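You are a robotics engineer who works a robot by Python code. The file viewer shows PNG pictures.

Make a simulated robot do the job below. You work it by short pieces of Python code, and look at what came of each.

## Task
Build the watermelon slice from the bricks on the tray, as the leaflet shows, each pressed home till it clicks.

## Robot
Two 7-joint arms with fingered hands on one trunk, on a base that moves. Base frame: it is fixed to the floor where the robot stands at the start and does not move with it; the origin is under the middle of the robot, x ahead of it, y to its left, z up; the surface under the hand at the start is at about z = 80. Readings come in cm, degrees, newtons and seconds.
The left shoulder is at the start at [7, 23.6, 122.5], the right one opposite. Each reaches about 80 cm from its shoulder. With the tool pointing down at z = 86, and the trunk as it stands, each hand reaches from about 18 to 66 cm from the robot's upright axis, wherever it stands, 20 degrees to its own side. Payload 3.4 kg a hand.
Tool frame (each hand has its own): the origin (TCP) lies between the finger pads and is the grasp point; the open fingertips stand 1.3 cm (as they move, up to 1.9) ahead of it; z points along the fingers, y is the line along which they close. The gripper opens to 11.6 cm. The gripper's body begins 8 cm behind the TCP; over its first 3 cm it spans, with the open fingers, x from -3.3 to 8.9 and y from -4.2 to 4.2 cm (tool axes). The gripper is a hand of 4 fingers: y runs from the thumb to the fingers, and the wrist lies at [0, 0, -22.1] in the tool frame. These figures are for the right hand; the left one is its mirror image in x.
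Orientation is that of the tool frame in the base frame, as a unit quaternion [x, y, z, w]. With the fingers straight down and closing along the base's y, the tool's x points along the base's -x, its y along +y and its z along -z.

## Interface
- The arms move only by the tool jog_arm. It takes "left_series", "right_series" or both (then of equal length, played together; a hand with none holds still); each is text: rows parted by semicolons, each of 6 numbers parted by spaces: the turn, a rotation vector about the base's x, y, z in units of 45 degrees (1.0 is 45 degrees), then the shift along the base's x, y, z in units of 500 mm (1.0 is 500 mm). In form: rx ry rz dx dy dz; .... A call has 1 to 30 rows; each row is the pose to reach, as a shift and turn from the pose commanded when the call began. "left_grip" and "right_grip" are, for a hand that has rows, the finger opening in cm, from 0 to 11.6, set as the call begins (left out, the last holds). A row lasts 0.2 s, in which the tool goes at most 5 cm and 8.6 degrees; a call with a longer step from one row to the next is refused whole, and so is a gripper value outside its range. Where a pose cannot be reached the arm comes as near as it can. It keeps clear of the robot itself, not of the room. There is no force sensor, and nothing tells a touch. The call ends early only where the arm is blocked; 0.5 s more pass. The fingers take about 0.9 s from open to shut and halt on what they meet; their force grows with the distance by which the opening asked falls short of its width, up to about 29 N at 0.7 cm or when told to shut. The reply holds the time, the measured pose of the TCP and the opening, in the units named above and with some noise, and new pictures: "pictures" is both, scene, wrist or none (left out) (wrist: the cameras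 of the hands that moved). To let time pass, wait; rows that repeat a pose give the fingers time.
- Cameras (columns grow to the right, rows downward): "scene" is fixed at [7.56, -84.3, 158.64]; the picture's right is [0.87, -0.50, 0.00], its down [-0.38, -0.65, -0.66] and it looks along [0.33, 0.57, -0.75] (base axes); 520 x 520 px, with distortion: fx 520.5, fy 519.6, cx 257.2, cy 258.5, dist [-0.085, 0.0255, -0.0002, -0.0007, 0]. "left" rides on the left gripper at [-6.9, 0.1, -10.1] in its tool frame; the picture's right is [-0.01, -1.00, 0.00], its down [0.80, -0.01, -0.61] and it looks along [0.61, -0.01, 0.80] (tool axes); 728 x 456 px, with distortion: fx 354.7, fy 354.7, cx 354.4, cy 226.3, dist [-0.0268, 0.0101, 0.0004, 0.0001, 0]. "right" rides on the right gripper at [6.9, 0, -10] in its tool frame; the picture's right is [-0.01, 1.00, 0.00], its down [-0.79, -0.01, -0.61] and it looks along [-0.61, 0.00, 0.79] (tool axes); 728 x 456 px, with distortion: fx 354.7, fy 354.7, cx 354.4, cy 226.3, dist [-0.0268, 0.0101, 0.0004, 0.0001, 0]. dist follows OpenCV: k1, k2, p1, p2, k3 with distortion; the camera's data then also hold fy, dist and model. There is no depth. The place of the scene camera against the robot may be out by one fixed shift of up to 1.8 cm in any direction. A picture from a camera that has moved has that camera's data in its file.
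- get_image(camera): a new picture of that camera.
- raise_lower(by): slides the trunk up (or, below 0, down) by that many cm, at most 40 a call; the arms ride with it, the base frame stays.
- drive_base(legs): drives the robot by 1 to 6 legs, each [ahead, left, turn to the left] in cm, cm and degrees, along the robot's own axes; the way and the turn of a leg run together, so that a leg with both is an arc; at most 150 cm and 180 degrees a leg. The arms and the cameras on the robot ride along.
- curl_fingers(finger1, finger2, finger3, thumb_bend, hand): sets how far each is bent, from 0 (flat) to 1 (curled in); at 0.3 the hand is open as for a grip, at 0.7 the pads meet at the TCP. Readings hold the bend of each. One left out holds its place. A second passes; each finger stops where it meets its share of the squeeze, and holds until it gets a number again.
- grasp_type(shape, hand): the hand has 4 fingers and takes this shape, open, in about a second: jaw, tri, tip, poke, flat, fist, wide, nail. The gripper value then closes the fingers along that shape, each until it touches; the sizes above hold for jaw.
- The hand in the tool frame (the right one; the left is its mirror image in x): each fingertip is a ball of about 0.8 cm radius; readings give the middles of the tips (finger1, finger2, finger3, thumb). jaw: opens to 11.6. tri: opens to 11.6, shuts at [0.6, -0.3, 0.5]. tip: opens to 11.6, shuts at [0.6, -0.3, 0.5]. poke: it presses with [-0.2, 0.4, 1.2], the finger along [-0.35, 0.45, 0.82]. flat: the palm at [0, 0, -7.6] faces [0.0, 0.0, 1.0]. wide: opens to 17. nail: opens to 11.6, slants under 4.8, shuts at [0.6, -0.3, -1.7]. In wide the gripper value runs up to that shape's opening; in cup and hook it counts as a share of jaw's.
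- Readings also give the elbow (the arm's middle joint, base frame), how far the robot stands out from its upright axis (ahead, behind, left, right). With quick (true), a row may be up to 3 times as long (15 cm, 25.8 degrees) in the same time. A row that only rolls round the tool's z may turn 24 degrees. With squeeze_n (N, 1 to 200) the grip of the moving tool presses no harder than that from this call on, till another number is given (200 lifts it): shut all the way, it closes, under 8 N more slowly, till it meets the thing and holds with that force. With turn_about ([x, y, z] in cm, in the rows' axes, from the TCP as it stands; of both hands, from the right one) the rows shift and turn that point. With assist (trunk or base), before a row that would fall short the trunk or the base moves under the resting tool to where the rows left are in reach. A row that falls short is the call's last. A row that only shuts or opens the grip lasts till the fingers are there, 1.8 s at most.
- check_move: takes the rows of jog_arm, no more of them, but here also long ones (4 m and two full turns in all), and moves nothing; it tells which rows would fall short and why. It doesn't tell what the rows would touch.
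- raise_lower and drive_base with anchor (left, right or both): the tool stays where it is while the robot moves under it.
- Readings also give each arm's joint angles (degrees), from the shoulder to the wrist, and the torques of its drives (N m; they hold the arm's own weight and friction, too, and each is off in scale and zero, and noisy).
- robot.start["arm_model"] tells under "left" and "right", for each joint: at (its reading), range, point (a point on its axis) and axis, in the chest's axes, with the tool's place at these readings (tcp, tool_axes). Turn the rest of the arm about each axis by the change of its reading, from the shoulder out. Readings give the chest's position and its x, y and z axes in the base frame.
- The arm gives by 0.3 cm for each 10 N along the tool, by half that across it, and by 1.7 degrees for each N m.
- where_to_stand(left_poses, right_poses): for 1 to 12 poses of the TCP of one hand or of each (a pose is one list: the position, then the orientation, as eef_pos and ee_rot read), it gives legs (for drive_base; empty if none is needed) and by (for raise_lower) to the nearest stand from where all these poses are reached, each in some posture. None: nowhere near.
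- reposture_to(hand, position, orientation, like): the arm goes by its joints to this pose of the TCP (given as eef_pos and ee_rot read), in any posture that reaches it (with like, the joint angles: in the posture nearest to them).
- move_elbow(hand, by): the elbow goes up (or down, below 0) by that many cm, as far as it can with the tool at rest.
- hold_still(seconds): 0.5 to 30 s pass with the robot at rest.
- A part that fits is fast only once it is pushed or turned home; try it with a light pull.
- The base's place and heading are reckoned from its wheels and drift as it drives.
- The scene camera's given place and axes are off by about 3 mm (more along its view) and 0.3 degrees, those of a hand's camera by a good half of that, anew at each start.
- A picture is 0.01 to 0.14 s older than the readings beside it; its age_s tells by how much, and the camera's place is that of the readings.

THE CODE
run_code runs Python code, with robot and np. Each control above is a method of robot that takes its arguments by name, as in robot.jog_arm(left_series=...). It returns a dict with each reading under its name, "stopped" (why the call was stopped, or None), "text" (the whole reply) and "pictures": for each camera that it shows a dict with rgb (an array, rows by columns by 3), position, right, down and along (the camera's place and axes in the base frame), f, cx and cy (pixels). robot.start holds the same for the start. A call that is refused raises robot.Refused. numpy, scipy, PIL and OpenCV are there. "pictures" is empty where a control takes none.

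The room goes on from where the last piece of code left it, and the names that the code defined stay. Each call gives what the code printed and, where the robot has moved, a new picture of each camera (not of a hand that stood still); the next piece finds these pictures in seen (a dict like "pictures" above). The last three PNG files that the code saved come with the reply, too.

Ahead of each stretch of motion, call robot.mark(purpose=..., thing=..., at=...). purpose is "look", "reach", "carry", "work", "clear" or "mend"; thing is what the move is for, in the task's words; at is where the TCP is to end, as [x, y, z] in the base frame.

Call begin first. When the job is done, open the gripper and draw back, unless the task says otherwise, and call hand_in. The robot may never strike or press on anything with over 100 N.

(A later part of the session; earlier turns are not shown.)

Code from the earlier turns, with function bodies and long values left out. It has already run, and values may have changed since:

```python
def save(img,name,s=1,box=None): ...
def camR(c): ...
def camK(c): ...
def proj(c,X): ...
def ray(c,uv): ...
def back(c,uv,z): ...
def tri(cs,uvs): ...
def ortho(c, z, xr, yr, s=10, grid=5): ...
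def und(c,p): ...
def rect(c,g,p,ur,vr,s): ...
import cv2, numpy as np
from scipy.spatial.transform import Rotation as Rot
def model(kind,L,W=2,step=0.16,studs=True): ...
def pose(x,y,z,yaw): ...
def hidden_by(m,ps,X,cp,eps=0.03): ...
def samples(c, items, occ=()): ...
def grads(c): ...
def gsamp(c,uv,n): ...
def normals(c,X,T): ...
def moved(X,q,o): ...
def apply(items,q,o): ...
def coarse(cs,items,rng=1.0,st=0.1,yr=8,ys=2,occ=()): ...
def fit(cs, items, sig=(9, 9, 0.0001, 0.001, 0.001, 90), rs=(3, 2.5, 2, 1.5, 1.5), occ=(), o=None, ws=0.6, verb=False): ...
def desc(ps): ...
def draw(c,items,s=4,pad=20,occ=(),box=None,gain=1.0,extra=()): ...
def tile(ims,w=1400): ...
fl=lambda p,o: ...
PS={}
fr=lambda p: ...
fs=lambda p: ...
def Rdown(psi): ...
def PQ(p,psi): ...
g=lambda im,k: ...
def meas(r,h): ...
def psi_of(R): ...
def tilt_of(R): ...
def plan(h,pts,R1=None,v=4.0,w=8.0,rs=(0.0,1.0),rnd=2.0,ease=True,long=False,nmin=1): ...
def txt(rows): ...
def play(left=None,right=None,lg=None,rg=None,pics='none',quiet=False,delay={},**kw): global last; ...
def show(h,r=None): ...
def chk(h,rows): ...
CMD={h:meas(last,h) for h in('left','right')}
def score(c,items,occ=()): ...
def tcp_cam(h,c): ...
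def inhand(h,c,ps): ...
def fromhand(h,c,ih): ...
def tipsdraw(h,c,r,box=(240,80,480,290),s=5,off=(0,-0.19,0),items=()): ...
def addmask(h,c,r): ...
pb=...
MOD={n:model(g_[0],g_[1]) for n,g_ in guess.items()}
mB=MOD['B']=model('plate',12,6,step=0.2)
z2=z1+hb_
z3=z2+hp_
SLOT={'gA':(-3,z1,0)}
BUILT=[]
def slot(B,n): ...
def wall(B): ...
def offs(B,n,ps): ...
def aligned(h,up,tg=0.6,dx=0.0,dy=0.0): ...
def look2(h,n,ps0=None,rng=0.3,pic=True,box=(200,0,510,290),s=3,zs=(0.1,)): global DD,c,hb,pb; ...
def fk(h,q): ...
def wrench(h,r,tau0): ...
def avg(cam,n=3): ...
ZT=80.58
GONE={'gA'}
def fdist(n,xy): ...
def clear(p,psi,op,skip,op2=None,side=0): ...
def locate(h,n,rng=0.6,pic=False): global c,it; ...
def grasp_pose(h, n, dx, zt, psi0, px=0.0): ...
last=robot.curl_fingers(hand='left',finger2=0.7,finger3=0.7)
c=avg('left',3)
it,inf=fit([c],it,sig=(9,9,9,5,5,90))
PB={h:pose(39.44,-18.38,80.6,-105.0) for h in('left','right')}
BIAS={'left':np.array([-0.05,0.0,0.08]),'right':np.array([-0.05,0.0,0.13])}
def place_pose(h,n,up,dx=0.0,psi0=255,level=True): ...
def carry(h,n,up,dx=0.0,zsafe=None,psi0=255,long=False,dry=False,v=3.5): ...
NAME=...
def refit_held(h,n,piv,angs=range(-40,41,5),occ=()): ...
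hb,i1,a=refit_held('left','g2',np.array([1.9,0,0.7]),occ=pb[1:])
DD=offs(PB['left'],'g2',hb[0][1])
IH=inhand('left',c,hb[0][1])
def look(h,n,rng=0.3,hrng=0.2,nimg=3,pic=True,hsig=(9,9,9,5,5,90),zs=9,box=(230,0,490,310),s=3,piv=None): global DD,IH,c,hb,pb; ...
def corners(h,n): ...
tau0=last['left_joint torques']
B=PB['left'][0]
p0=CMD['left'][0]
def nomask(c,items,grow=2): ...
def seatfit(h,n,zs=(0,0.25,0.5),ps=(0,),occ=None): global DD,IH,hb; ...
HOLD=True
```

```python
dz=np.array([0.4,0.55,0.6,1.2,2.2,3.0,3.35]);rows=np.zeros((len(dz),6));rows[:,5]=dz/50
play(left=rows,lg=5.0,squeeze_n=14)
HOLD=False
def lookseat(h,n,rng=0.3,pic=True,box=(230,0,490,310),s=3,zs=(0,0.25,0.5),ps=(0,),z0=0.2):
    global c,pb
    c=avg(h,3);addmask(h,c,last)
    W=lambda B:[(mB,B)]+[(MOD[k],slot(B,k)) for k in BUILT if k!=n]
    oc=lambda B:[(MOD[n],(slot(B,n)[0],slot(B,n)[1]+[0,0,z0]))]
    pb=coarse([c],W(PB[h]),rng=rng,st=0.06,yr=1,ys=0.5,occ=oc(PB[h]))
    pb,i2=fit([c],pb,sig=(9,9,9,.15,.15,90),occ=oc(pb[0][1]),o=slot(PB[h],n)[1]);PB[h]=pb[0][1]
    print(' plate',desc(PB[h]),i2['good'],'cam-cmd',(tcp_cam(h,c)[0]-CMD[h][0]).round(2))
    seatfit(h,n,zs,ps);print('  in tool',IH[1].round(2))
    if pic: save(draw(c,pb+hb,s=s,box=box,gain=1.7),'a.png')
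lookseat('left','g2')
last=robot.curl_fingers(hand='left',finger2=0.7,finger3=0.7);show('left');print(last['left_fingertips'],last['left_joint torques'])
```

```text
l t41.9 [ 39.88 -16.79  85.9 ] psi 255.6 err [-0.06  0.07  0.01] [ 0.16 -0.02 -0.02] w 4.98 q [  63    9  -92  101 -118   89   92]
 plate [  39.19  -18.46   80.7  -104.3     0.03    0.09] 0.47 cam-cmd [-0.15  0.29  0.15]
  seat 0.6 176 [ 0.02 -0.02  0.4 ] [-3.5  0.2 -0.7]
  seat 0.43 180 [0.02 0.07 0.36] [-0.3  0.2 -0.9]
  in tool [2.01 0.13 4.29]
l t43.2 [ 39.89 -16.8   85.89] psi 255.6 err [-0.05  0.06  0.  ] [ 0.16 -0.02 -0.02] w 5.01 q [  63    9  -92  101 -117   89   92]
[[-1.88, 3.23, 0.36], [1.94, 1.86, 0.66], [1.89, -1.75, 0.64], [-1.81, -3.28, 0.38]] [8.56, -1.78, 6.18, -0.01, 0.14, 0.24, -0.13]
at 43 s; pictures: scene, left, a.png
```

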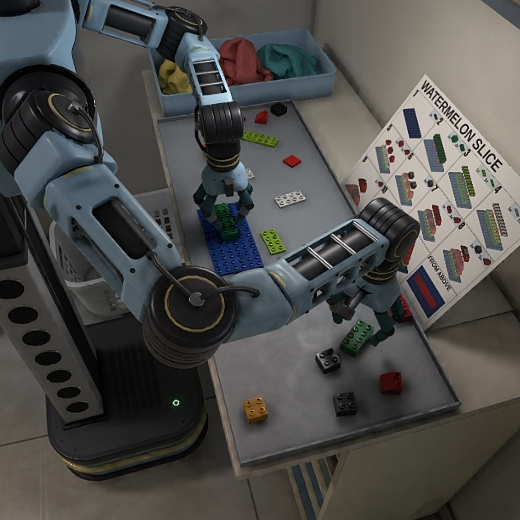

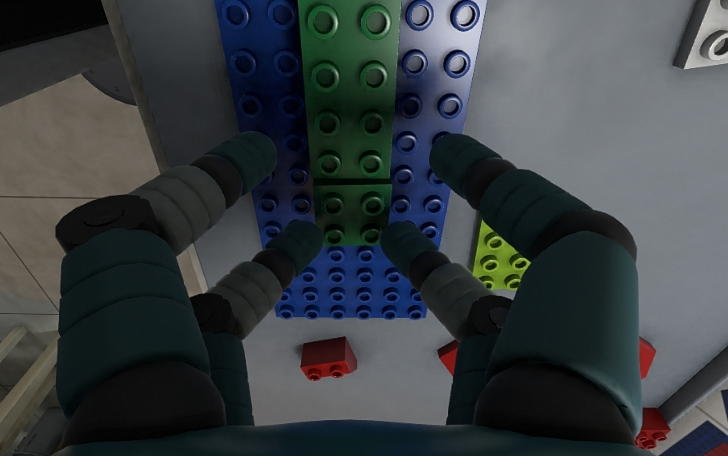

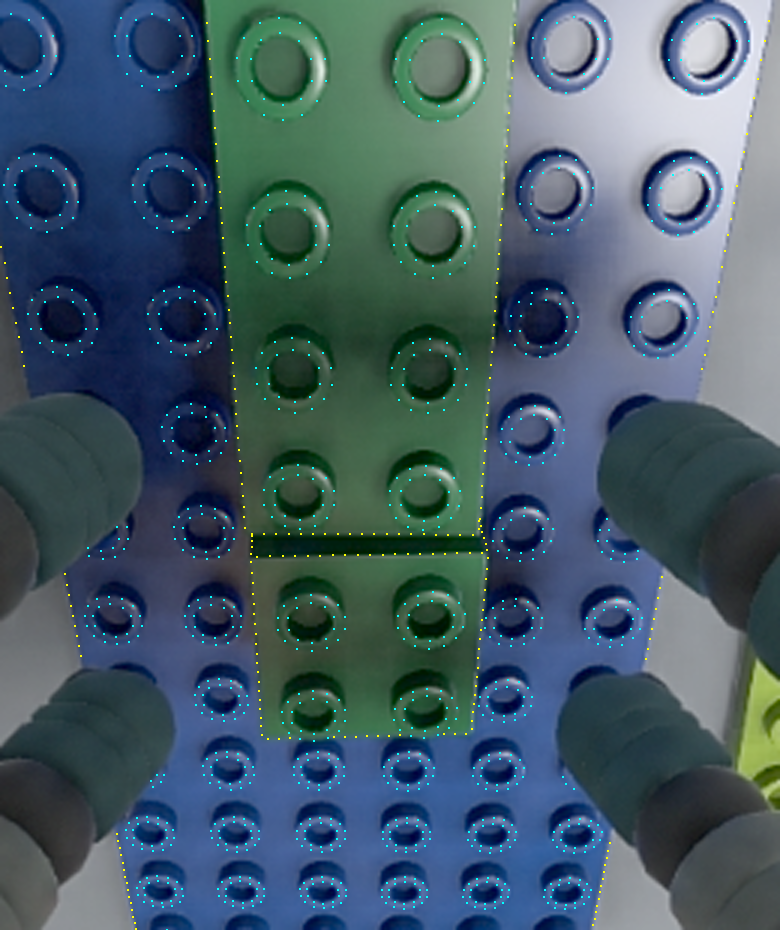

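```python
print(last['text'])
c=avg('left',3);addmask('left',c,last)
save(tipsdraw('left',c,last,box=(250,150,460,310),s=6,off=(0,0,0)),'a.png')
s=avg('scene',6);save(g(s['rgb'],1.5),'b.png',11,(185,170,275,255))
seatfit('left','g2')
```

```text
time_s: 43.2
left_eef_pos: [39.89, -16.8, 85.89]
left_ee_rot: [-0.613, 0.79, 0.001, 0.001]
left_gripper_width: 5.01
left_shape: fingers
left_bend: [0.53, 0.62, 0.62, 0.53]
left_fingertips: [[-1.88, 3.23, 0.36], [1.94, 1.86, 0.66], [1.89, -1.75, 0.64], [-1.81, -3.28, 0.38]]
left_joint angles: [63.1, 8.8, -92.2, 101.1, -117.4, 89.3, 91.7]
left_joint torques: [8.56, -1.78, 6.18, -0.01, 0.14, 0.24, -0.13]
left_elbow: [45.44, 13.01, 110.15]
right_eef_pos: [47.08, -51.83, 87.16]
right_ee_rot: [-0.194, 0.981, 0.001, 0.003]
right_gripper_width: 5.29
right_shape: jaw
right_bend: [0.52, 0.52, 0.52, 0.52]
right_fingertips: [[1.87, 3.54, 0.56], [-1.91, 3.52, 0.56], [-1.94, -3.43, 0.45], [1.91, -3.54, 0.45]]
right_joint angles: [43.2, 62.4, -51.9, 90.7, -109.9, 84.9, 76.7]
right_joint torques: [9.44, 5.48, 6.13, 2.0, -0.04, 0.05, 0.03]
right_elbow: [16.66, -53.62, 112.83]
trunk travel left (down, up): [-73.1, 20.9]
robot x, y, heading: [9.54, -4.5, -13.1]
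stands out: [53.8, 26.3, 30.4, 54.0]
chest position: [9.48, -4.22, 122.36]
chest axes: [[0.9737, -0.2278, -0.0025], [0.2278, 0.9737, 0.0015], [0.0021, -0.0021, 1.0]]
  seat 0.61 139 [-0.02  0.    0.43] [-2.7  0.6 -0. ]
  seat 0.6 138 [-0.03 -0.    0.43] [-2.8  0.6 -0.1]
at 43 s; pictures: a.png, b.png
```

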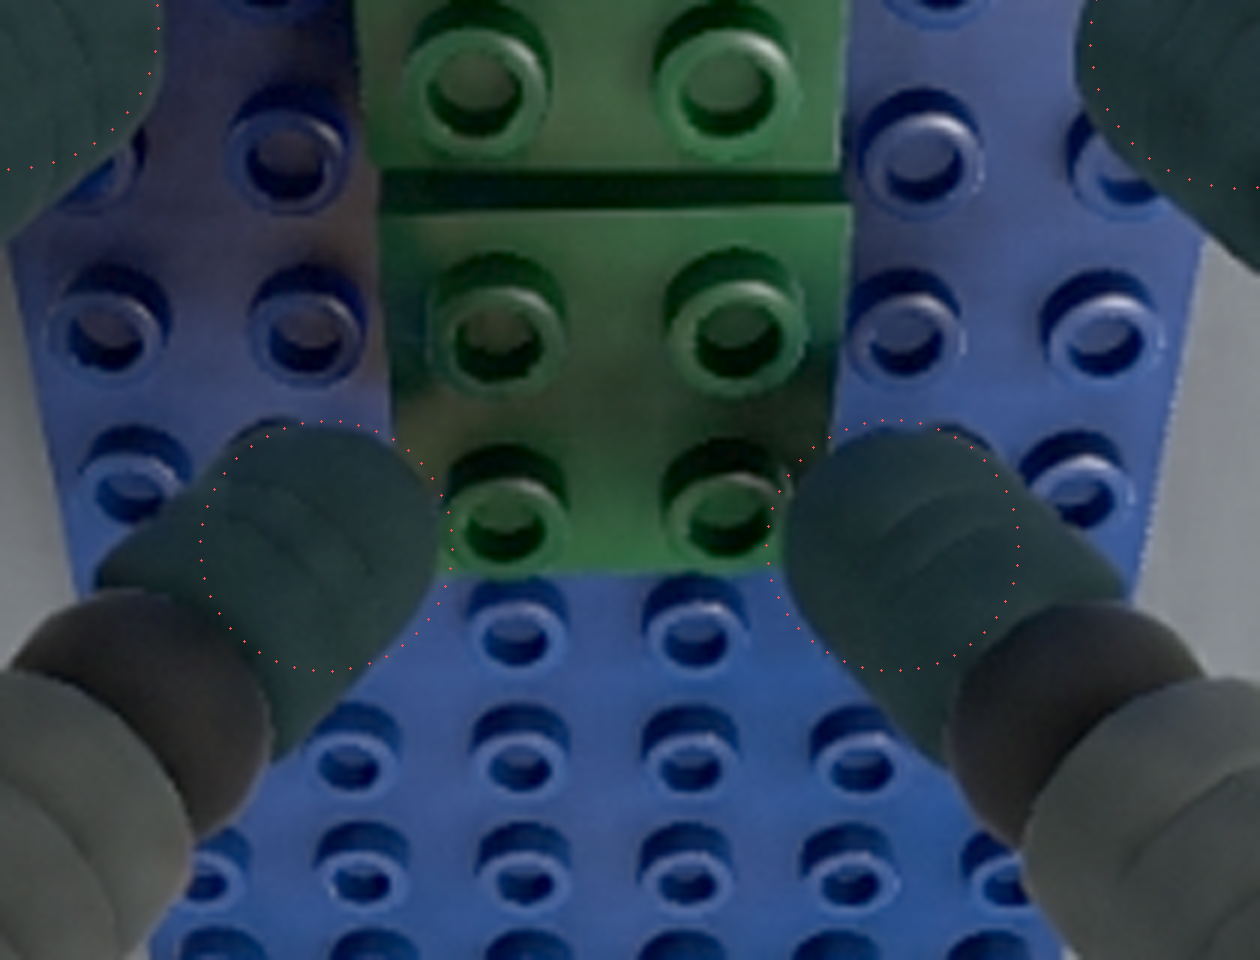

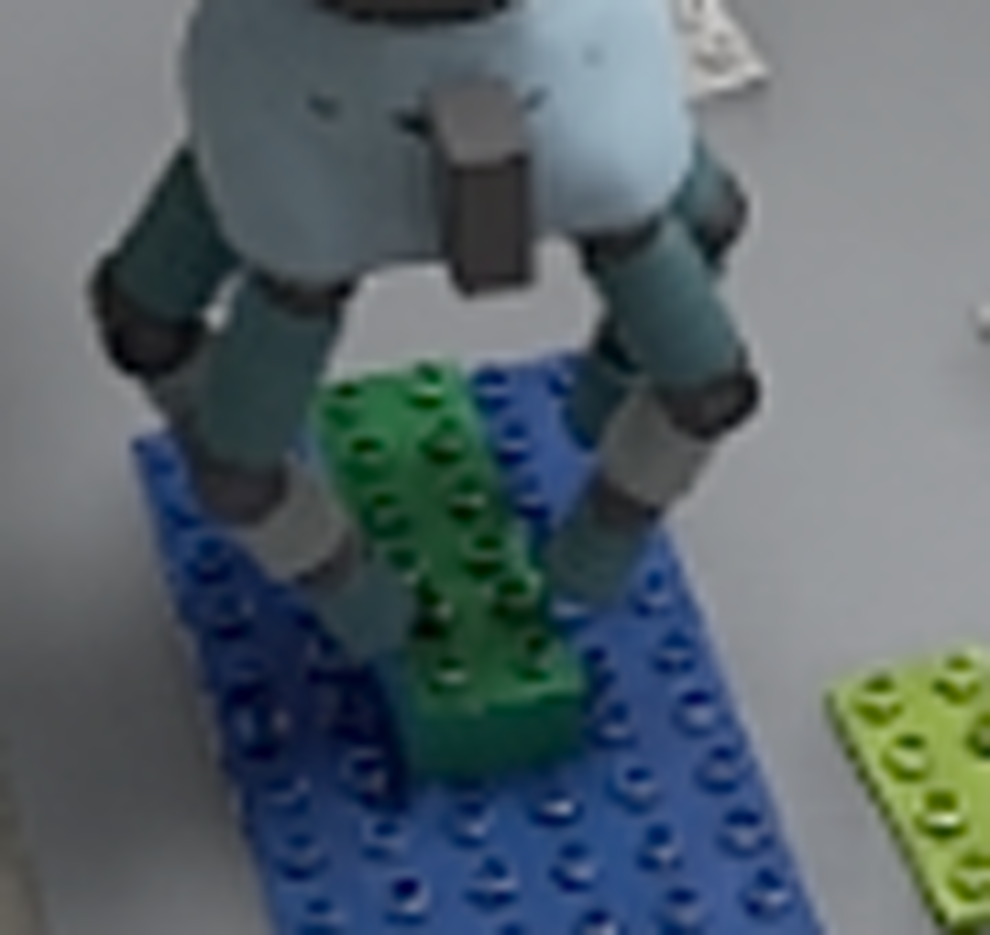

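```python
last=robot.curl_fingers(hand='left',finger2=0.75,finger3=0.75);show('left');print(last['left_fingertips'],last['left_bend'],last['left_joint torques'])
```

```text
l t44.1 [ 39.89 -16.8   85.89] psi 255.6 err [-0.05  0.06  0.  ] [ 0.16 -0.02 -0.02] w 5.01 q [  63    9  -92  101 -117   89   92]
[[-1.88, 3.23, 0.36], [1.89, 0.61, 0.19], [1.89, -0.6, 0.19], [-1.81, -3.28, 0.38]] [0.53, 0.72, 0.72, 0.53] [8.58, -1.9, 6.2, -0.01, 0.17, 0.27, -0.12]
at 44 s; pictures: scene
```

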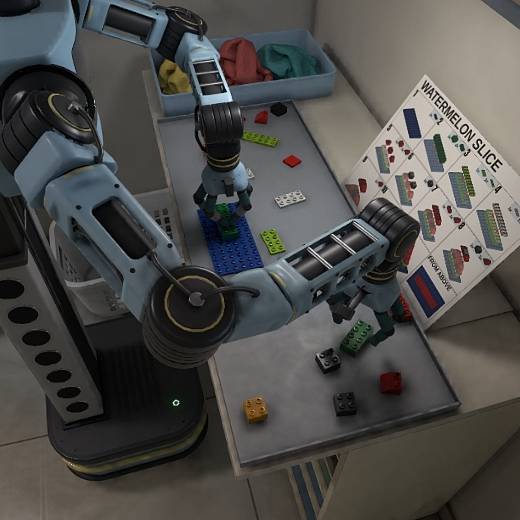

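```python
tau0=last['left_joint torques'];p0,R=CMD['left'];d=R@np.array([0.1,0.1,0])
play(left=plan('left',[p0+d+[0,0,-0.6],p0+d+[0,0,-2.0]],v=0.3,ease=False,rnd=0.2))
print(wrench('left',last,tau0),last['left_fingertips'])
lookseat('left','g2',box=(250,100,470,310),s=4)
```

```text
l t46.1 [ 39.95 -16.92  84.55] psi 255.7 err [0.13 0.02 0.66] [-0.5  -0.1   0.07] w 5.01 q [  62    9  -93  100 -119   87   91]
(array([ 2.9, -1.2, 16.7]), array([0.11, 0.06, 0.05])) [[-1.88, 3.23, 0.36], [1.89, 0.48, 0.07], [1.96, -0.37, -0.11], [-1.81, -3.28, 0.38]]
 plate [  39.14  -18.52   80.59 -104.4     0.1     0.09] 0.45 cam-cmd [-0.01  0.18  0.68]
  seat 0.59 97 [-0.13 -0.05  0.03] [-1.7  1.4 -0.9]
  seat 0.5 96 [-0.02  0.    0.03] [ 0.3 -0.  -1.5]
  in tool [1.72 0.27 3.32]
at 46 s; pictures: scene, left, a.png
```

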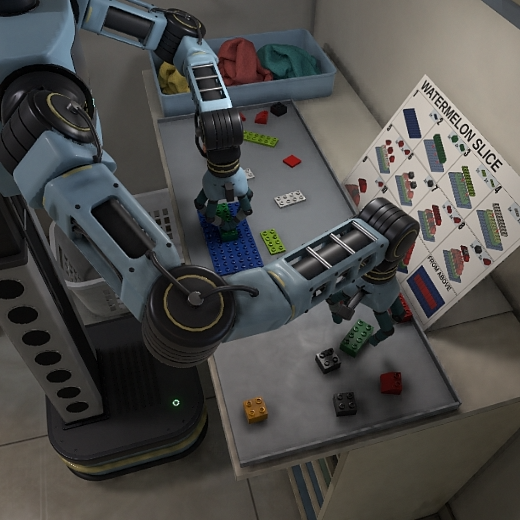

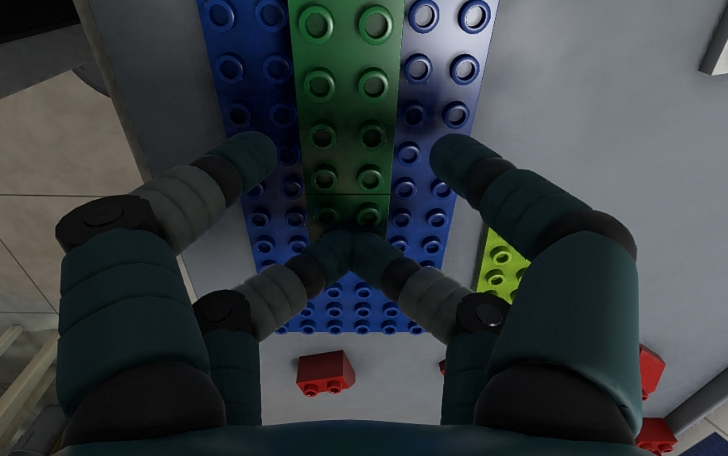

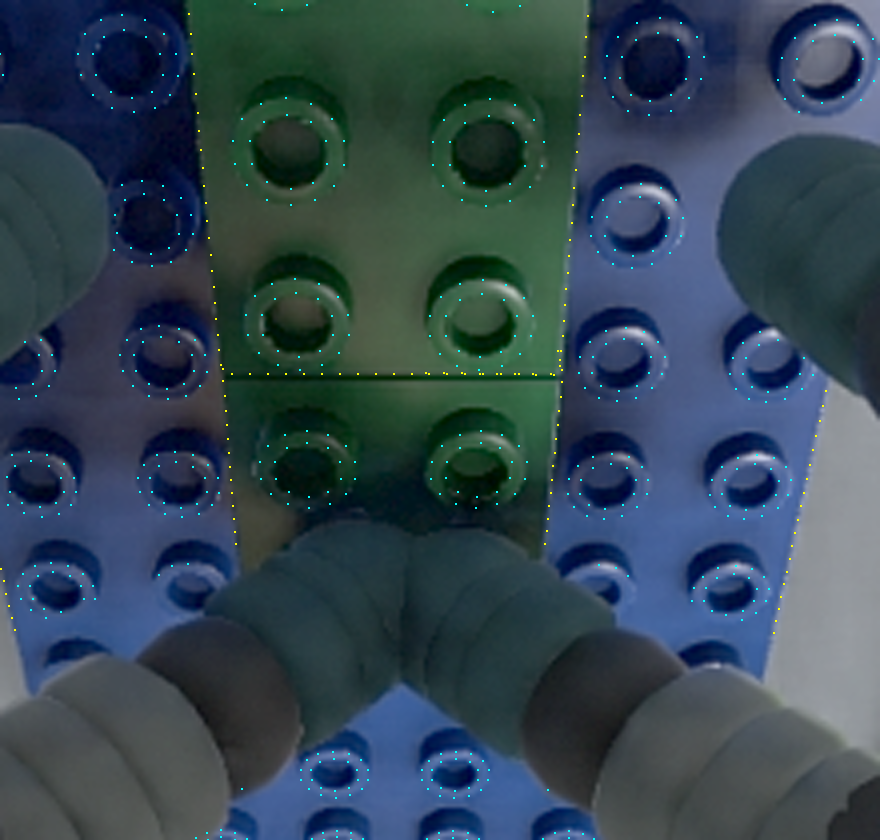

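```python
BUILT.append('g2');GONE.add('g2')
def leave(h,n,nxt,p1,psi,grip,lift=2.0,long=False,via=None,zc=None):
    p0=CMD[h][0]
    robot.mark(purpose='clear',thing=NAME[n],at=(p0+[0,0,lift]).round(1).tolist())
    play(**{h:plan(h,[p0+[0,0,lift]],v=1.0,ease=False)},quiet=True)
    p0=CMD[h][0];p1=np.array(p1,float);d=p1-p0;d[2]=0;u=d/np.linalg.norm(d);zc=zc or max(p0[2]+2.0,p1[2]+1.5)
    pts=[np.r_[(p0+u*2.5)[:2],zc]]+([] if via is None else [via])+[np.r_[(p1-u*3)[:2],max(p1[2]+1.5,min(zc,p1[2]+4))],p1]
    rows=plan(h,pts,Rdown(psi),rs=(0.05,0.95),long=long,rnd=3);t=chk(h,rows).split('\n')[0]
    if 'every row' not in t: print('NOT MOVED',t);return
    robot.mark(purpose='reach',thing=NAME[nxt],at=p1.round(1).tolist())
    play(**{h:rows,h[0]+'g':grip})
def hover(n,psi,dx=0.0,z=87.0): return np.r_[(PS[n][1]-Rdown(psi)@[dx,0,0])[:2],z]
leave('left','g2','l6',hover('l6',308,z=86.5),308,5.4)
locate('left','l6')
locate('right','gB')
p,psi,pc,Rc=grasp_pose('right','gB',0,1.35,202);print(p,psi,clear(p,psi,5.4,'gB'))
robot.mark(purpose='reach',thing=NAME['gB'],at=p.round(1).tolist())
play(right=plan('right',[pc],Rc,v=2.5),squeeze_n=14);tau0=last['right_joint torques']
play(right=np.zeros((1,6)),rg=0)
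def held(h,n,pic=True):
    global c,it,IH
    c=avg(h,3);addmask(h,c,last)
    it=coarse([c],[(MOD[n],PS[n])],rng=0.4,st=0.07,yr=6,ys=1);it,inf=fit([c],it,sig=(9,9,9,5,5,90))
    IH=inhand(h,c,it[0][1]);print(' held',desc(it[0][1]),inf['good'],'in tool',IH[1].round(2),'tips',last[h+'_fingertips'],'F',wrench(h,last,tau0)[0])
    if pic: save(draw(c,it,s=3,gain=1.5,pad=50),'a.png')
held('right','gB')
```

```text
l t50.0 [61.33  8.17 86.55] psi 308.0 err [-0.15 -0.01  0.05] [0.31 0.11 0.05] w 5.35 q [  62   50  -77   96 -109   83   96]
l6 [ 61.76   7.9   80.52 -52.13] 0.64 cam-cmd [-0.18  0.34  0.1 ] dpsi 0.01
gB [ 47.23 -51.78  80.53  22.73] 0.63 cam-cmd [-0.04  0.06  0.2 ] dpsi 0.12
[ 47.22676233 -51.77747167  82.36188116] 202.73 [(2.6, 'k1'), (3.0, 's6'), (2.8, 's5'), (4.0, 'r4')]
r t52.1 [ 47.04 -51.81  82.23] psi 202.7 err [-0.23  0.03  0.06] [-0.01 -0.08  0.12] w 5.3 q [  40   59  -54   85 -113   80   75]
r t53.7 [ 46.95 -51.79  82.61] psi 202.7 err [-0.32  0.05  0.44] [ 0.01 -0.2   0.12] w 1.79 q [  40   59  -54   85 -113   80   75]
 held [ 47.13 -51.55  80.63  20.93  -0.11   0.  ] 0.55 in tool [-0.29  0.18  2.05] tips [[1.85, 2.2, 0.56], [-1.92, 2.12, 0.48], [-1.84, -1.88, 0.61], [1.88, -1.77, 0.69]] F [-2.  -1.7  8.7]
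at 54 s; pictures: scene, right, left, a.png
```

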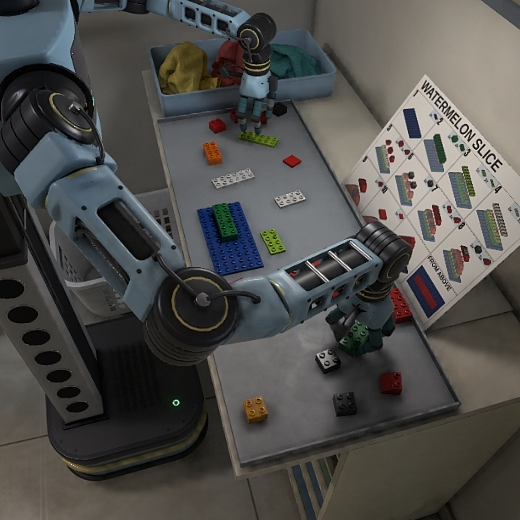

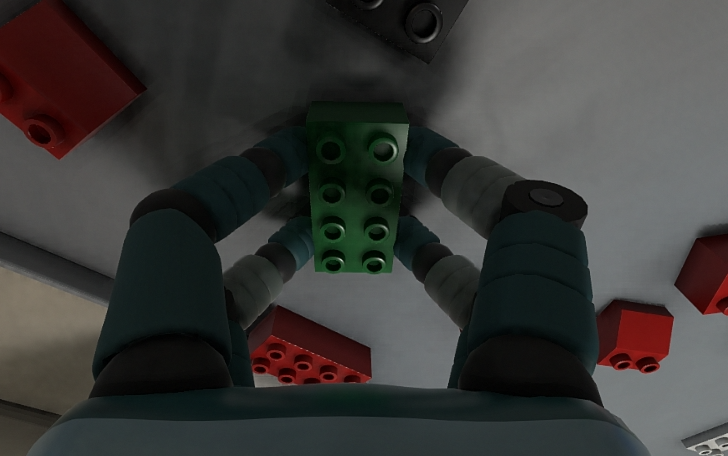

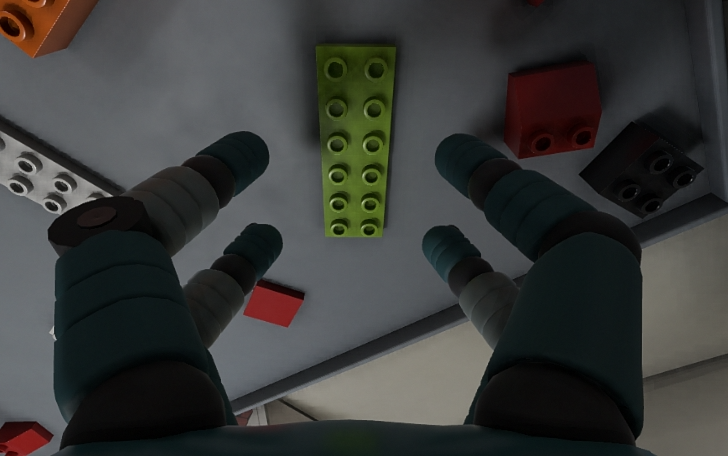

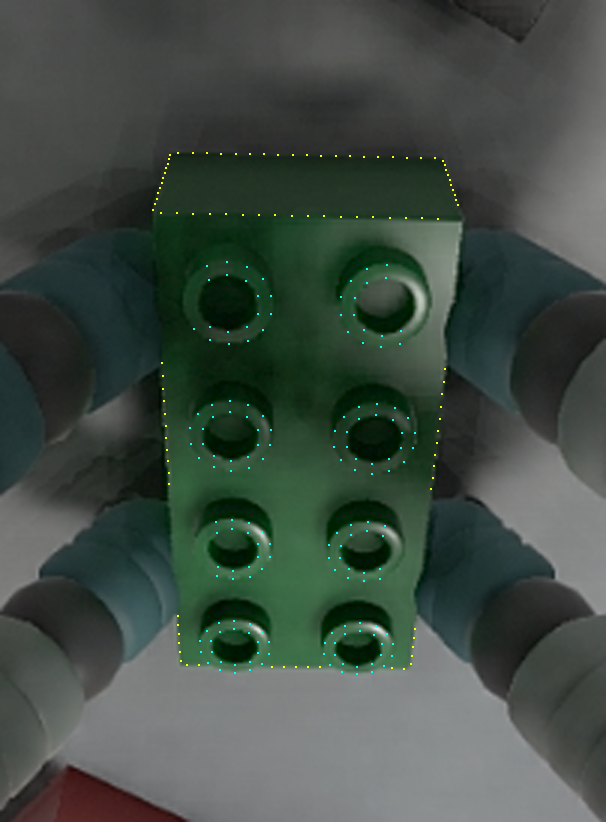

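```python
HOLD=True
def look(h,n,rng=0.3,hrng=0.25,nimg=3,pic=True,hsig=(9,9,9,5,5,90),box=(230,0,490,310),s=3,ps=(0,)):
    global c,hb,pb,IH,DD
    c=avg(h,nimg);addmask(h,c,last)
    hb=[(MOD[n],fromhand(h,c,IH))]
    pb=coarse([c],wall(PB[h]),rng=rng,st=0.06,yr=1,ys=0.5,occ=hb)
    pb,i2=fit([c],pb,sig=(9,9,9,.15,.15,90),occ=hb,o=slot(PB[h],n)[1]);PB[h]=pb[0][1]
    res=[];Rt=tcp_cam(h,c)[1];cm=nomask(c,hb,1)
    for a in ps:
        for dz in(0,0.2,-0.2):
            b=apply(hb,np.r_[0,0,dz,np.radians(a)*Rt[:,1]],hb[0][1][1]+[0,0,MOD[n]['H']*0.7])
            b=coarse([cm],b,rng=hrng,st=0.05,yr=2,ys=1,occ=pb[1:]);b,i1=fit([cm],b,sig=hsig,occ=pb[1:]);res.append((i1['good'],b,i1))
    res.sort(key=lambda r:-r[0]);_,hb,i1=res[0]
    IH=inhand(h,c,hb[0][1]);DD=offs(PB[h],n,hb[0][1])
    print(' held',IH[1].round(2),i1['good'],i1['n'],'| plate',desc(PB[h]),i2['good'],'| OFF',DD[0].round(2),'rot',DD[1].round(1),'| cam-cmd',(tcp_cam(h,c)[0]-CMD[h][0]).round(2))
    if pic: save(draw(c,pb+hb,s=s,box=box,gain=1.7),'a.png')
PB['right']=pose(39.44,-18.38,80.6,-105.0)
carry('right','gB',2.8,dx=0.2)
print(last['right_fingertips']);tau0=last['right_joint torques']
look('right','gB',rng=0.5)
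```

```text
r t56.7 [ 38.19 -23.53  86.1 ] psi 256.8 err [-0.11 -0.    0.14] [ 0.23 -0.11 -0.06] w 1.83 q [  42   45  -71  127 -126   95   74]
[[1.86, 2.0, 0.55], [-1.96, 1.89, 0.5], [-1.9, -1.66, 0.3], [1.94, -1.46, 0.33]]
 held [-0.29  0.19  1.97] 0.53 341 | plate [  39.31  -18.28   80.55 -104.47   -0.09    0.01] 0.49 | OFF [ 0.23 -0.01  3.  ] rot [ 0.4  0.5 -0.4] | cam-cmd [-0.15  0.06  0.22]
at 57 s; pictures: scene, right, a.png
```

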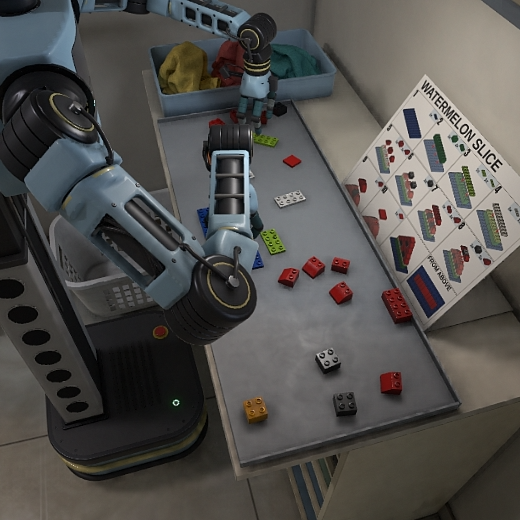

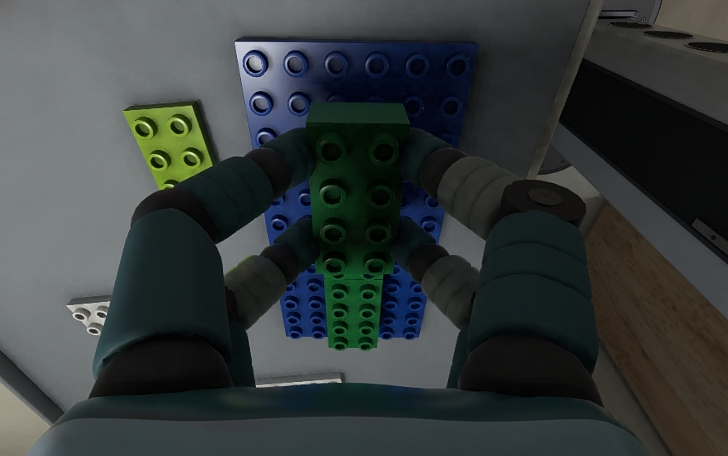

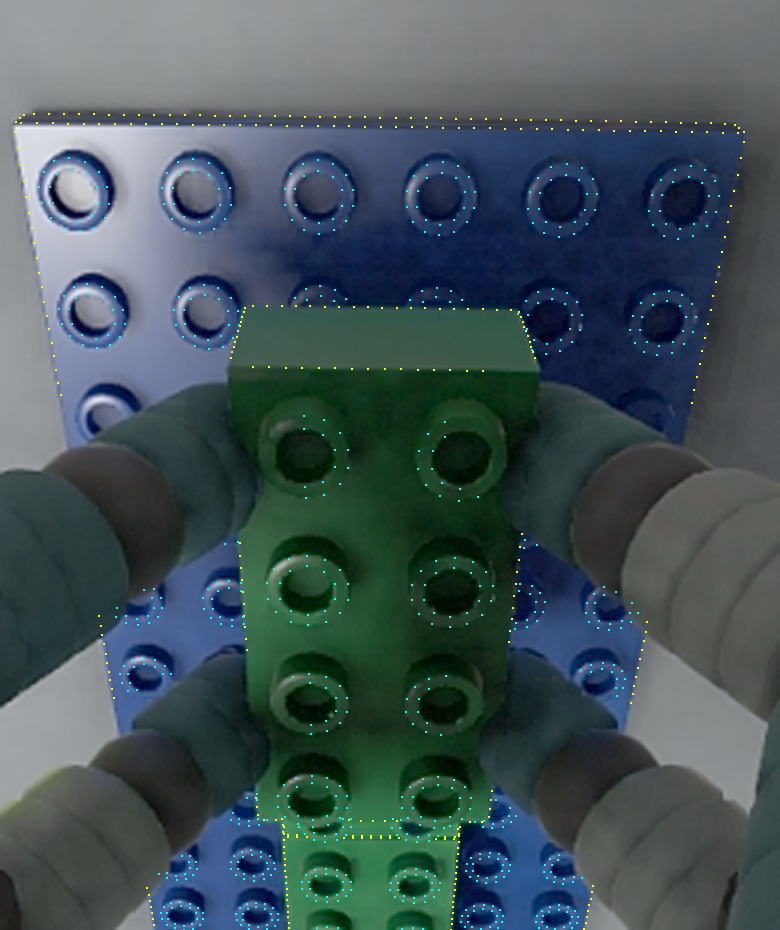

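```python
def lower(h,up,dx0=0.0,dx=0.0,zpass=None,tg=0.5,v=0.9):
    p,R=aligned(h,up,tg=tg,dx=dx);pts=[]
    if zpass is not None:
        pts=[aligned(h,max(DD[0][2]-0.3,zpass),tg=tg,dx=dx0)[0],aligned(h,zpass-0.5,tg=tg,dx=dx0)[0]]
    play(**{h:plan(h,pts+[p],R,v=v,rnd=0.3,rs=(0,0.5))})
lower('right',0.68,dx0=0.17,dx=0.03,zpass=1.9)
look('right','gB',pic=False);print(wrench('right',last,tau0))
```

```text
r t57.9 [ 38.35 -23.41  83.85] psi 257.2 err [-0.02 -0.08  0.22] [ 0.14 -0.19 -0.06] w 1.83 q [  40   44  -73  124 -129   93   73]
 held [-0.28  0.2   1.96] 0.51 341 | plate [  39.21  -18.18   80.6  -104.39   -0.1     0.04] 0.49 | OFF [0.1  0.03 0.67] rot [-0.1  0.1  0.3] | cam-cmd [-0.22  0.08  0.25]
(array([ 0.3, -0.5,  0.3]), array([0.17, 0.1 , 0.04]))
at 58 s; pictures: scene, right
```

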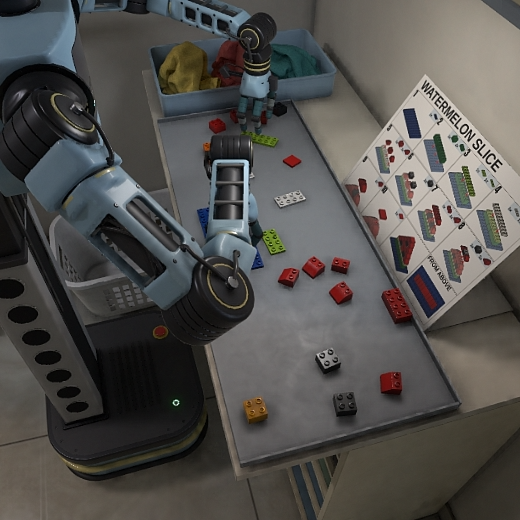

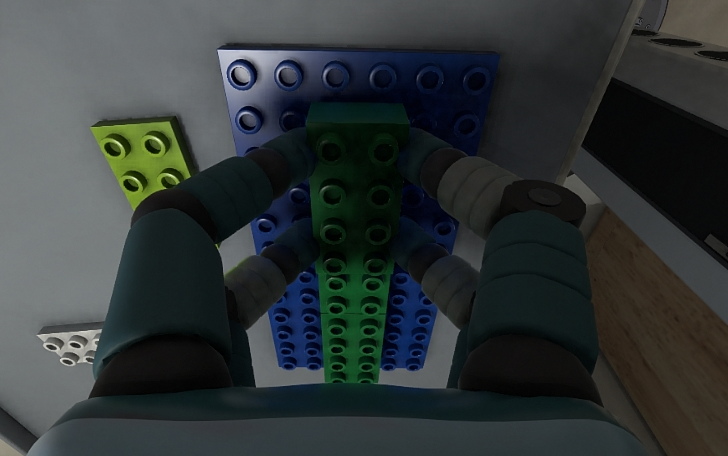

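```python
p1,R=aligned('right',0.6,tg=0.3,dx=-0.02);p2,_=aligned('right',0.12,tg=0.3,dx=-0.02)
play(right=plan('right',[p1,p2],R,v=0.25,ease=False,rnd=0.1,rs=(0,0.3)))
look('right','gB',pic=False);print(wrench('right',last,tau0))
```

```text
r t58.7 [ 38.32 -23.1   83.53] psi 257.2 err [-0.05  0.1   0.45] [ 0.08 -0.24  0.21] w 1.8 q [  40   44  -73  124 -130   92   73]
 held [-0.26  0.24  2.01] 0.5 339 | plate [  39.4   -18.32   80.65 -104.56   -0.11    0.09] 0.5 | OFF [-0.06 -0.11  0.4 ] rot [0.  0.  0.3] | cam-cmd [-0.1   0.03  0.63]
(array([-0. , -1.8,  6.2]), array([ 0.18, -0.02, -0.06]))
at 59 s; pictures: scene
```

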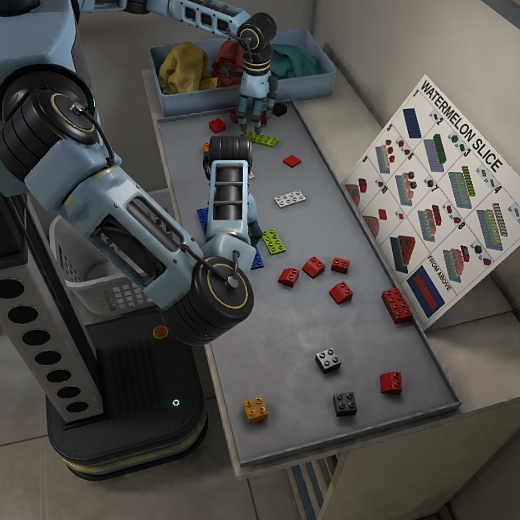

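```python
B=PB['right'][0];p0=CMD['right'][0]
play(right=plan('right',[p0+B@[0.04,0.13,0.03]],v=0.07,ease=False))
look('right','gB',box=(230,20,490,330));print(wrench('right',last,tau0))
```

```text
r t59.5 [ 38.46 -23.18  83.52] psi 257.1 err [-0.03  0.09  0.41] [ 0.17 -0.16  0.12] w 1.81 q [  40   44  -73  123 -130   92   73]
 held [-0.24  0.25  2.03] 0.49 340 | plate [  39.23  -18.34   80.6  -104.57   -0.12    0.03] 0.5 | OFF [-0.02 -0.    0.27] rot [-0.1 -0.4  0.1] | cam-cmd [-0.27  0.03  0.44]
(array([0.7, 0.1, 7.5]), array([-0.1 , -0.01, -0.05]))
at 59 s; pictures: scene, a.png
```

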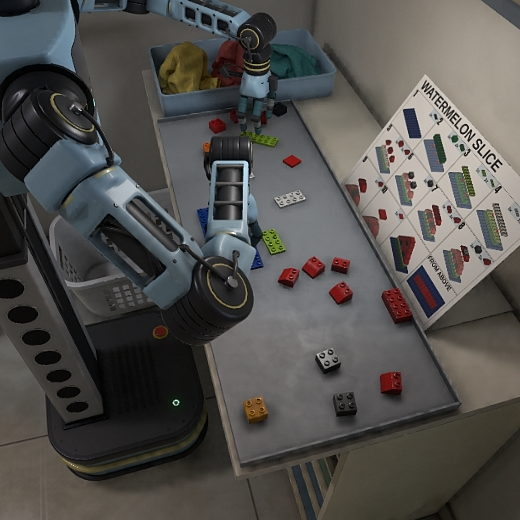

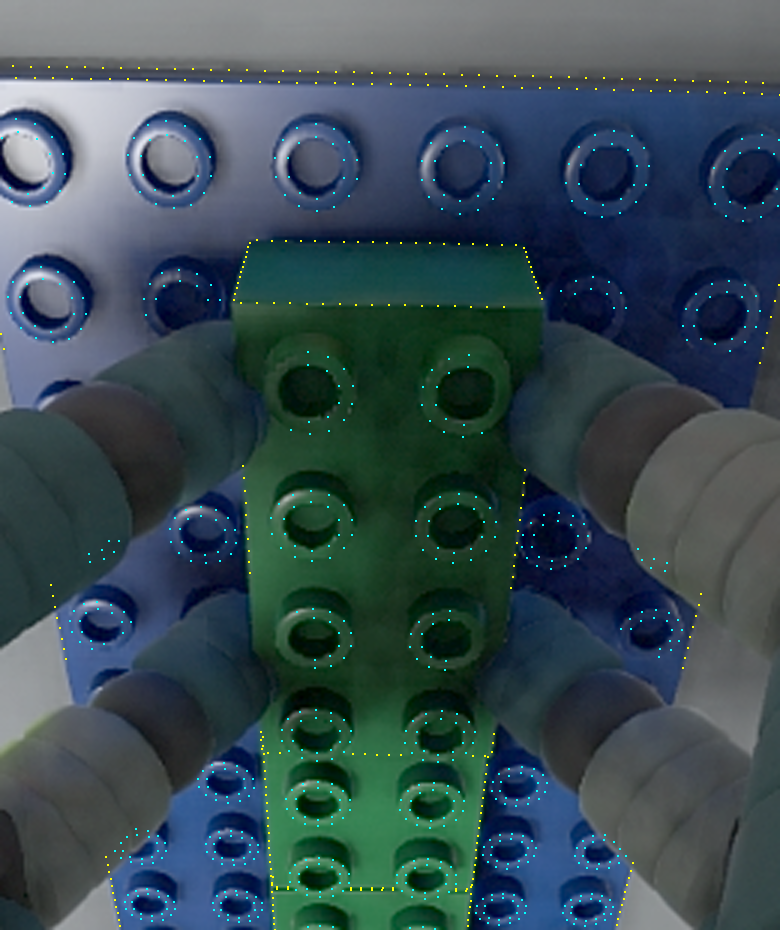

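```python
def release(h,n,rise,grip=4.8,unload=0.15):
    global HOLD
    dz=np.r_[unload*0.6,unload,unload,unload+0.1,unload+(rise-unload)*np.array([0.3,0.65,0.92,1])];rows=np.zeros((len(dz),6));rows[:,5]=dz/50
    play(**{h:rows,h[0]+'g':grip});HOLD=False
robot.mark(purpose='work',thing=NAME['gB'],at=[38.4,-23.2,84.6])
release('right','gB',2.75)
lookseat('right','gB',pic=False)
play(right=np.zeros((1,6)),rg=0);print(last['right_fingertips'])
```

```text
r t62.1 [ 38.44 -23.22  86.02] psi 257.2 err [-0.05  0.05  0.16] [ 0.15 -0.32  0.28] w 4.77 q [  42   44  -71  126 -126   96   74]
 plate [  39.43  -18.24   80.56 -104.23   -0.08    0.1 ] 0.52 cam-cmd [-0.06  0.2   0.2 ]
  seat 0.61 345 [-0.02 -0.01  0.27] [-0.  -0.2  0.1]
  seat 0.61 345 [-0.02 -0.01  0.27] [-0.  -0.2  0.1]
  in tool [-0.17  0.23  4.58]
r t64.5 [ 38.44 -23.21  86.02] psi 257.2 err [-0.05  0.06  0.16] [ 0.17 -0.16  0.28] w 0.0 q [  42   44  -71  126 -126   96   74]
[[1.91, 0.56, 0.47], [-1.9, 0.55, 0.44], [-1.96, -0.46, 0.44], [1.94, -0.54, 0.49]]
at 65 s; pictures: scene, right
```

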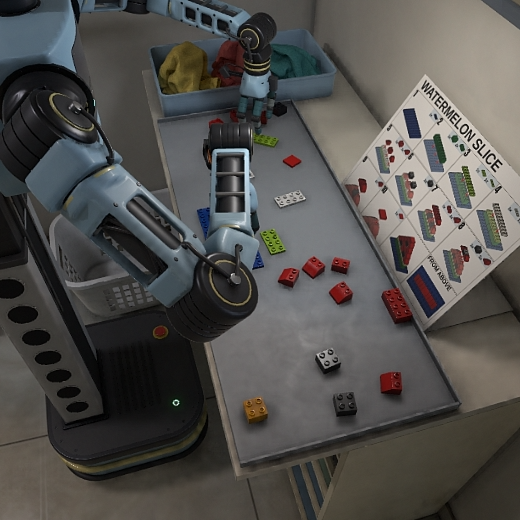

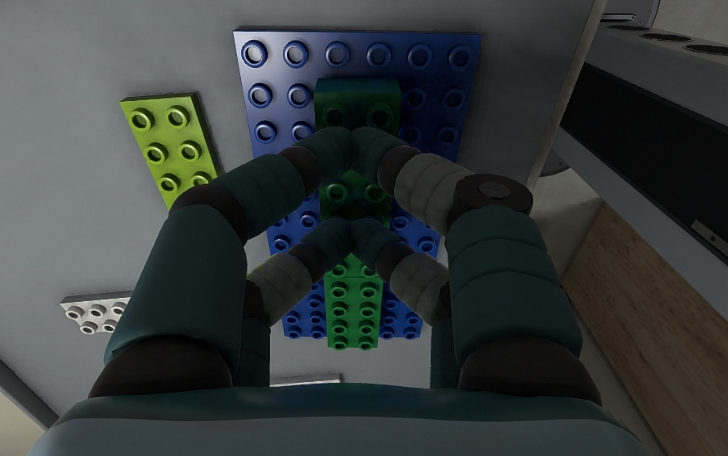

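```python
def press(h,n,F,px=0.0,tipend=1.2,at=0.0,v=0.35,pic=True,box=(230,20,490,330),s=3):
    global tau0
    tau0=last[h+'_joint torques'];p0,R=CMD[h]
    pt,Rt=tcp_cam(h,c);Rs,ts=slot(PB[h],n);top=ts+PB[h][0]@[at,0,MOD[n]['H']+(0 if MOD[n]['kind']=='tile' else 0.45)]
    d=top+[0,0,tipend]-Rt@[px,0,0]-pt;gap=-d[2]-max(DD[0][2],0)
    play(**{h:plan(h,[p0+[d[0],d[1],-max(gap-0.3,0.05)],p0+d-[0,0,F*0.033]],v=v,ease=False,rnd=0.2)})
    print(' F',wrench(h,last,tau0)[0],last[h+'_fingertips'])
    lookseat(h,n,zs=(0,0.25),z0=0,pic=pic,box=box,s=s)
press('right','gB',31)
```

```text
r t67.5 [ 39.03 -23.11  85.14] psi 256.9 err [ 0.72 -0.02  1.58] [-0.07 -0.79 -0.04] w 0.0 q [  41   44  -72  125 -128   94   74]
STOPPED stopped in row 7 (right hand): the arm was blocked; the commanded pose is now the measured one time_s: 67.5
left_eef_pos: [61.5, 8.2, 86.53]
left_ee_rot: [0.899, -0.438, -0.001, -0.001]
left_gripper_width: 5.35
left_shape: tip
left_bend: [0.51, 0.52, 0.51, 0.51]
left_fingertips: [[-1.88, 3.5, 0.45], [1.89, 3.52, 0.39], [1.9, -3.43, 0.36], [-1.89, -3.51, 0.43]]
left_joint angles: [61.8, 50.3, -77.1, 96.0, -108.9, 82.9, 96.0]
left_joint torques: [9.36, 2.25, 6.52, -0.54, 0.16, 0.26, -0.11]
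left_elbow: [42.8, 32.22, 113.54]
right_eef_pos: [39.03, -23.11, 85.14]
right_ee_rot: [-0.622, 0.783, -0.005, 0.002]
right_gripper_width: 0.0
right_shape: jaw
right_bend: [0.7, 0.7, 0.75, 0.73]
right_fi
 F [ 1.3 -0.2  4.9] [[1.93, 0.71, 0.63], [-1.87, 0.77, 0.43], [-1.96, 0.11, 0.05], [1.81, 0.07, 0.29]]
 plate [  39.2   -18.26   80.5  -104.36   -0.06    0.11] 0.41 cam-cmd [ 0.54 -0.06  1.43]
  seat 0.62 162 [ 0.   -0.01 -0.  ] [-0.2 -0.5  0.1]
  seat 0.61 162 [ 0.   -0.01 -0.  ] [-0.2 -0.5  0.1]
  in tool [-0.04  0.92  3.82]
at 67 s; pictures: scene, right, a.png
```

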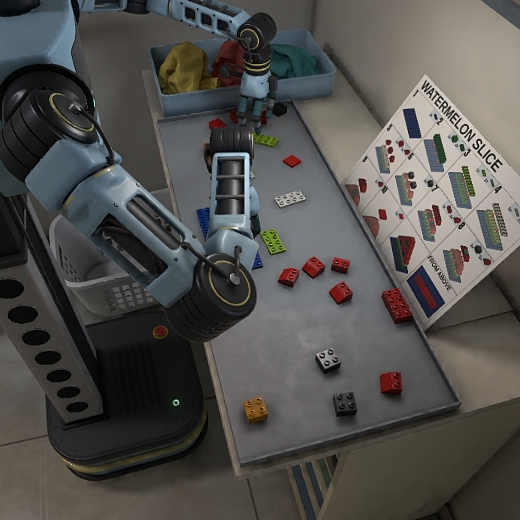

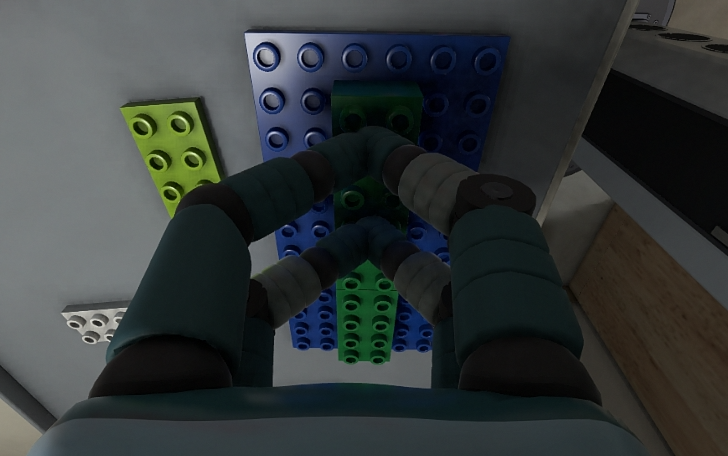

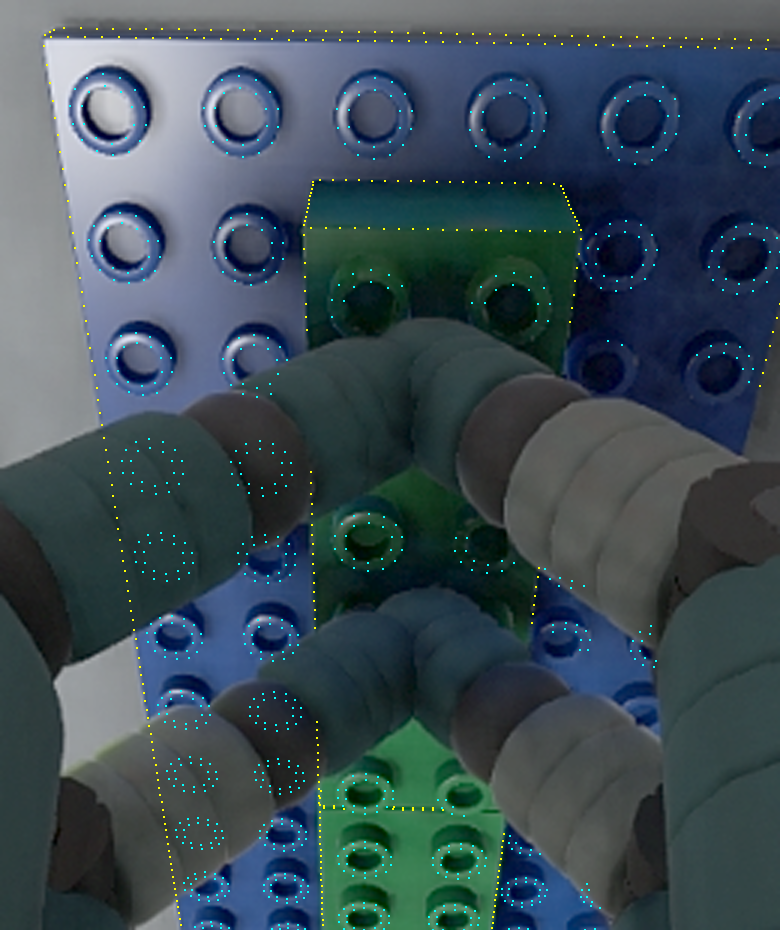

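```python
BUILT.append('gB');GONE.add('gB')
def resync(h,n=4):
    p,R=meas(last,h);p2,R2=tcp_cam(h,avg(h,1));CMD[h]=((p+p2)/2-BIAS[h]*0.3,R)
resync('right')
SLOT.update({'l4':(3,z2,0),'l6':(-2,z2,0),'w4':(-3,z3,0),'w6':(2,z3,0)})
PS['B']=pose(39.25,-18.3,ZT,-104.4)
p0=CMD['right'][0];p1=hover('l4',260.5,z=85.5)+[0.25,0,0]
robot.mark(purpose='reach',thing=NAME['l4'],at=p1.round(1).tolist())
play(right=plan('right',[p0+[0,0,1.5],p0+[3,0,2.0],p1+[-1,0,1.0],p1],Rdown(260.5),v=2.2),rg=4.0)
print(last['right_fingertips'])
locate('right','l4')
pb=coarse([c],wall(PB['right']),rng=0.4,st=0.06,yr=1,ys=0.5);pb,i2=fit([c],pb,sig=(9,9,9,.15,.15,90));PB['right']=PS['B']=pb[0][1];print(desc(PS['B']),i2['good'],((PS['l4'][1]-PS['B'][1])@PS['B'][0]).round(2))
p,psi,pc,Rc=grasp_pose('right','l4',0,0.95,260);print(p,psi,clear(p,psi,4.0,'l4'))
save(draw(c,pb+it,s=2.5,box=(250,0,728,330),gain=1.6),'a.png')
```

```text
r t69.3 [ 46.55 -24.47  85.54] psi 260.5 err [-0.02 -0.1   0.04] [-0.1  -0.24  0.01] w 4.0 q [  48   37  -69  108 -123   94   61]
[[1.9, 2.74, 0.48], [-1.89, 2.83, 0.48], [-1.89, -2.74, 0.48], [1.83, -2.79, 0.48]]
l4 [ 46.54 -23.93  80.43 -99.85] 0.69 cam-cmd [-0.03 -0.03 -0.02] dpsi -0.11
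[  39.24  -18.15   80.43 -104.52   -0.1     0.02] 0.5 [ 3.77  8.51 -0.01]
[ 46.53544302 -23.93054216  81.85835252] 260.15 [(0.0, 'B'), (5.8, 'B'), (-0.3, 'B'), (5.5, 'B')]
at 69 s; pictures: scene, right, a.png
```

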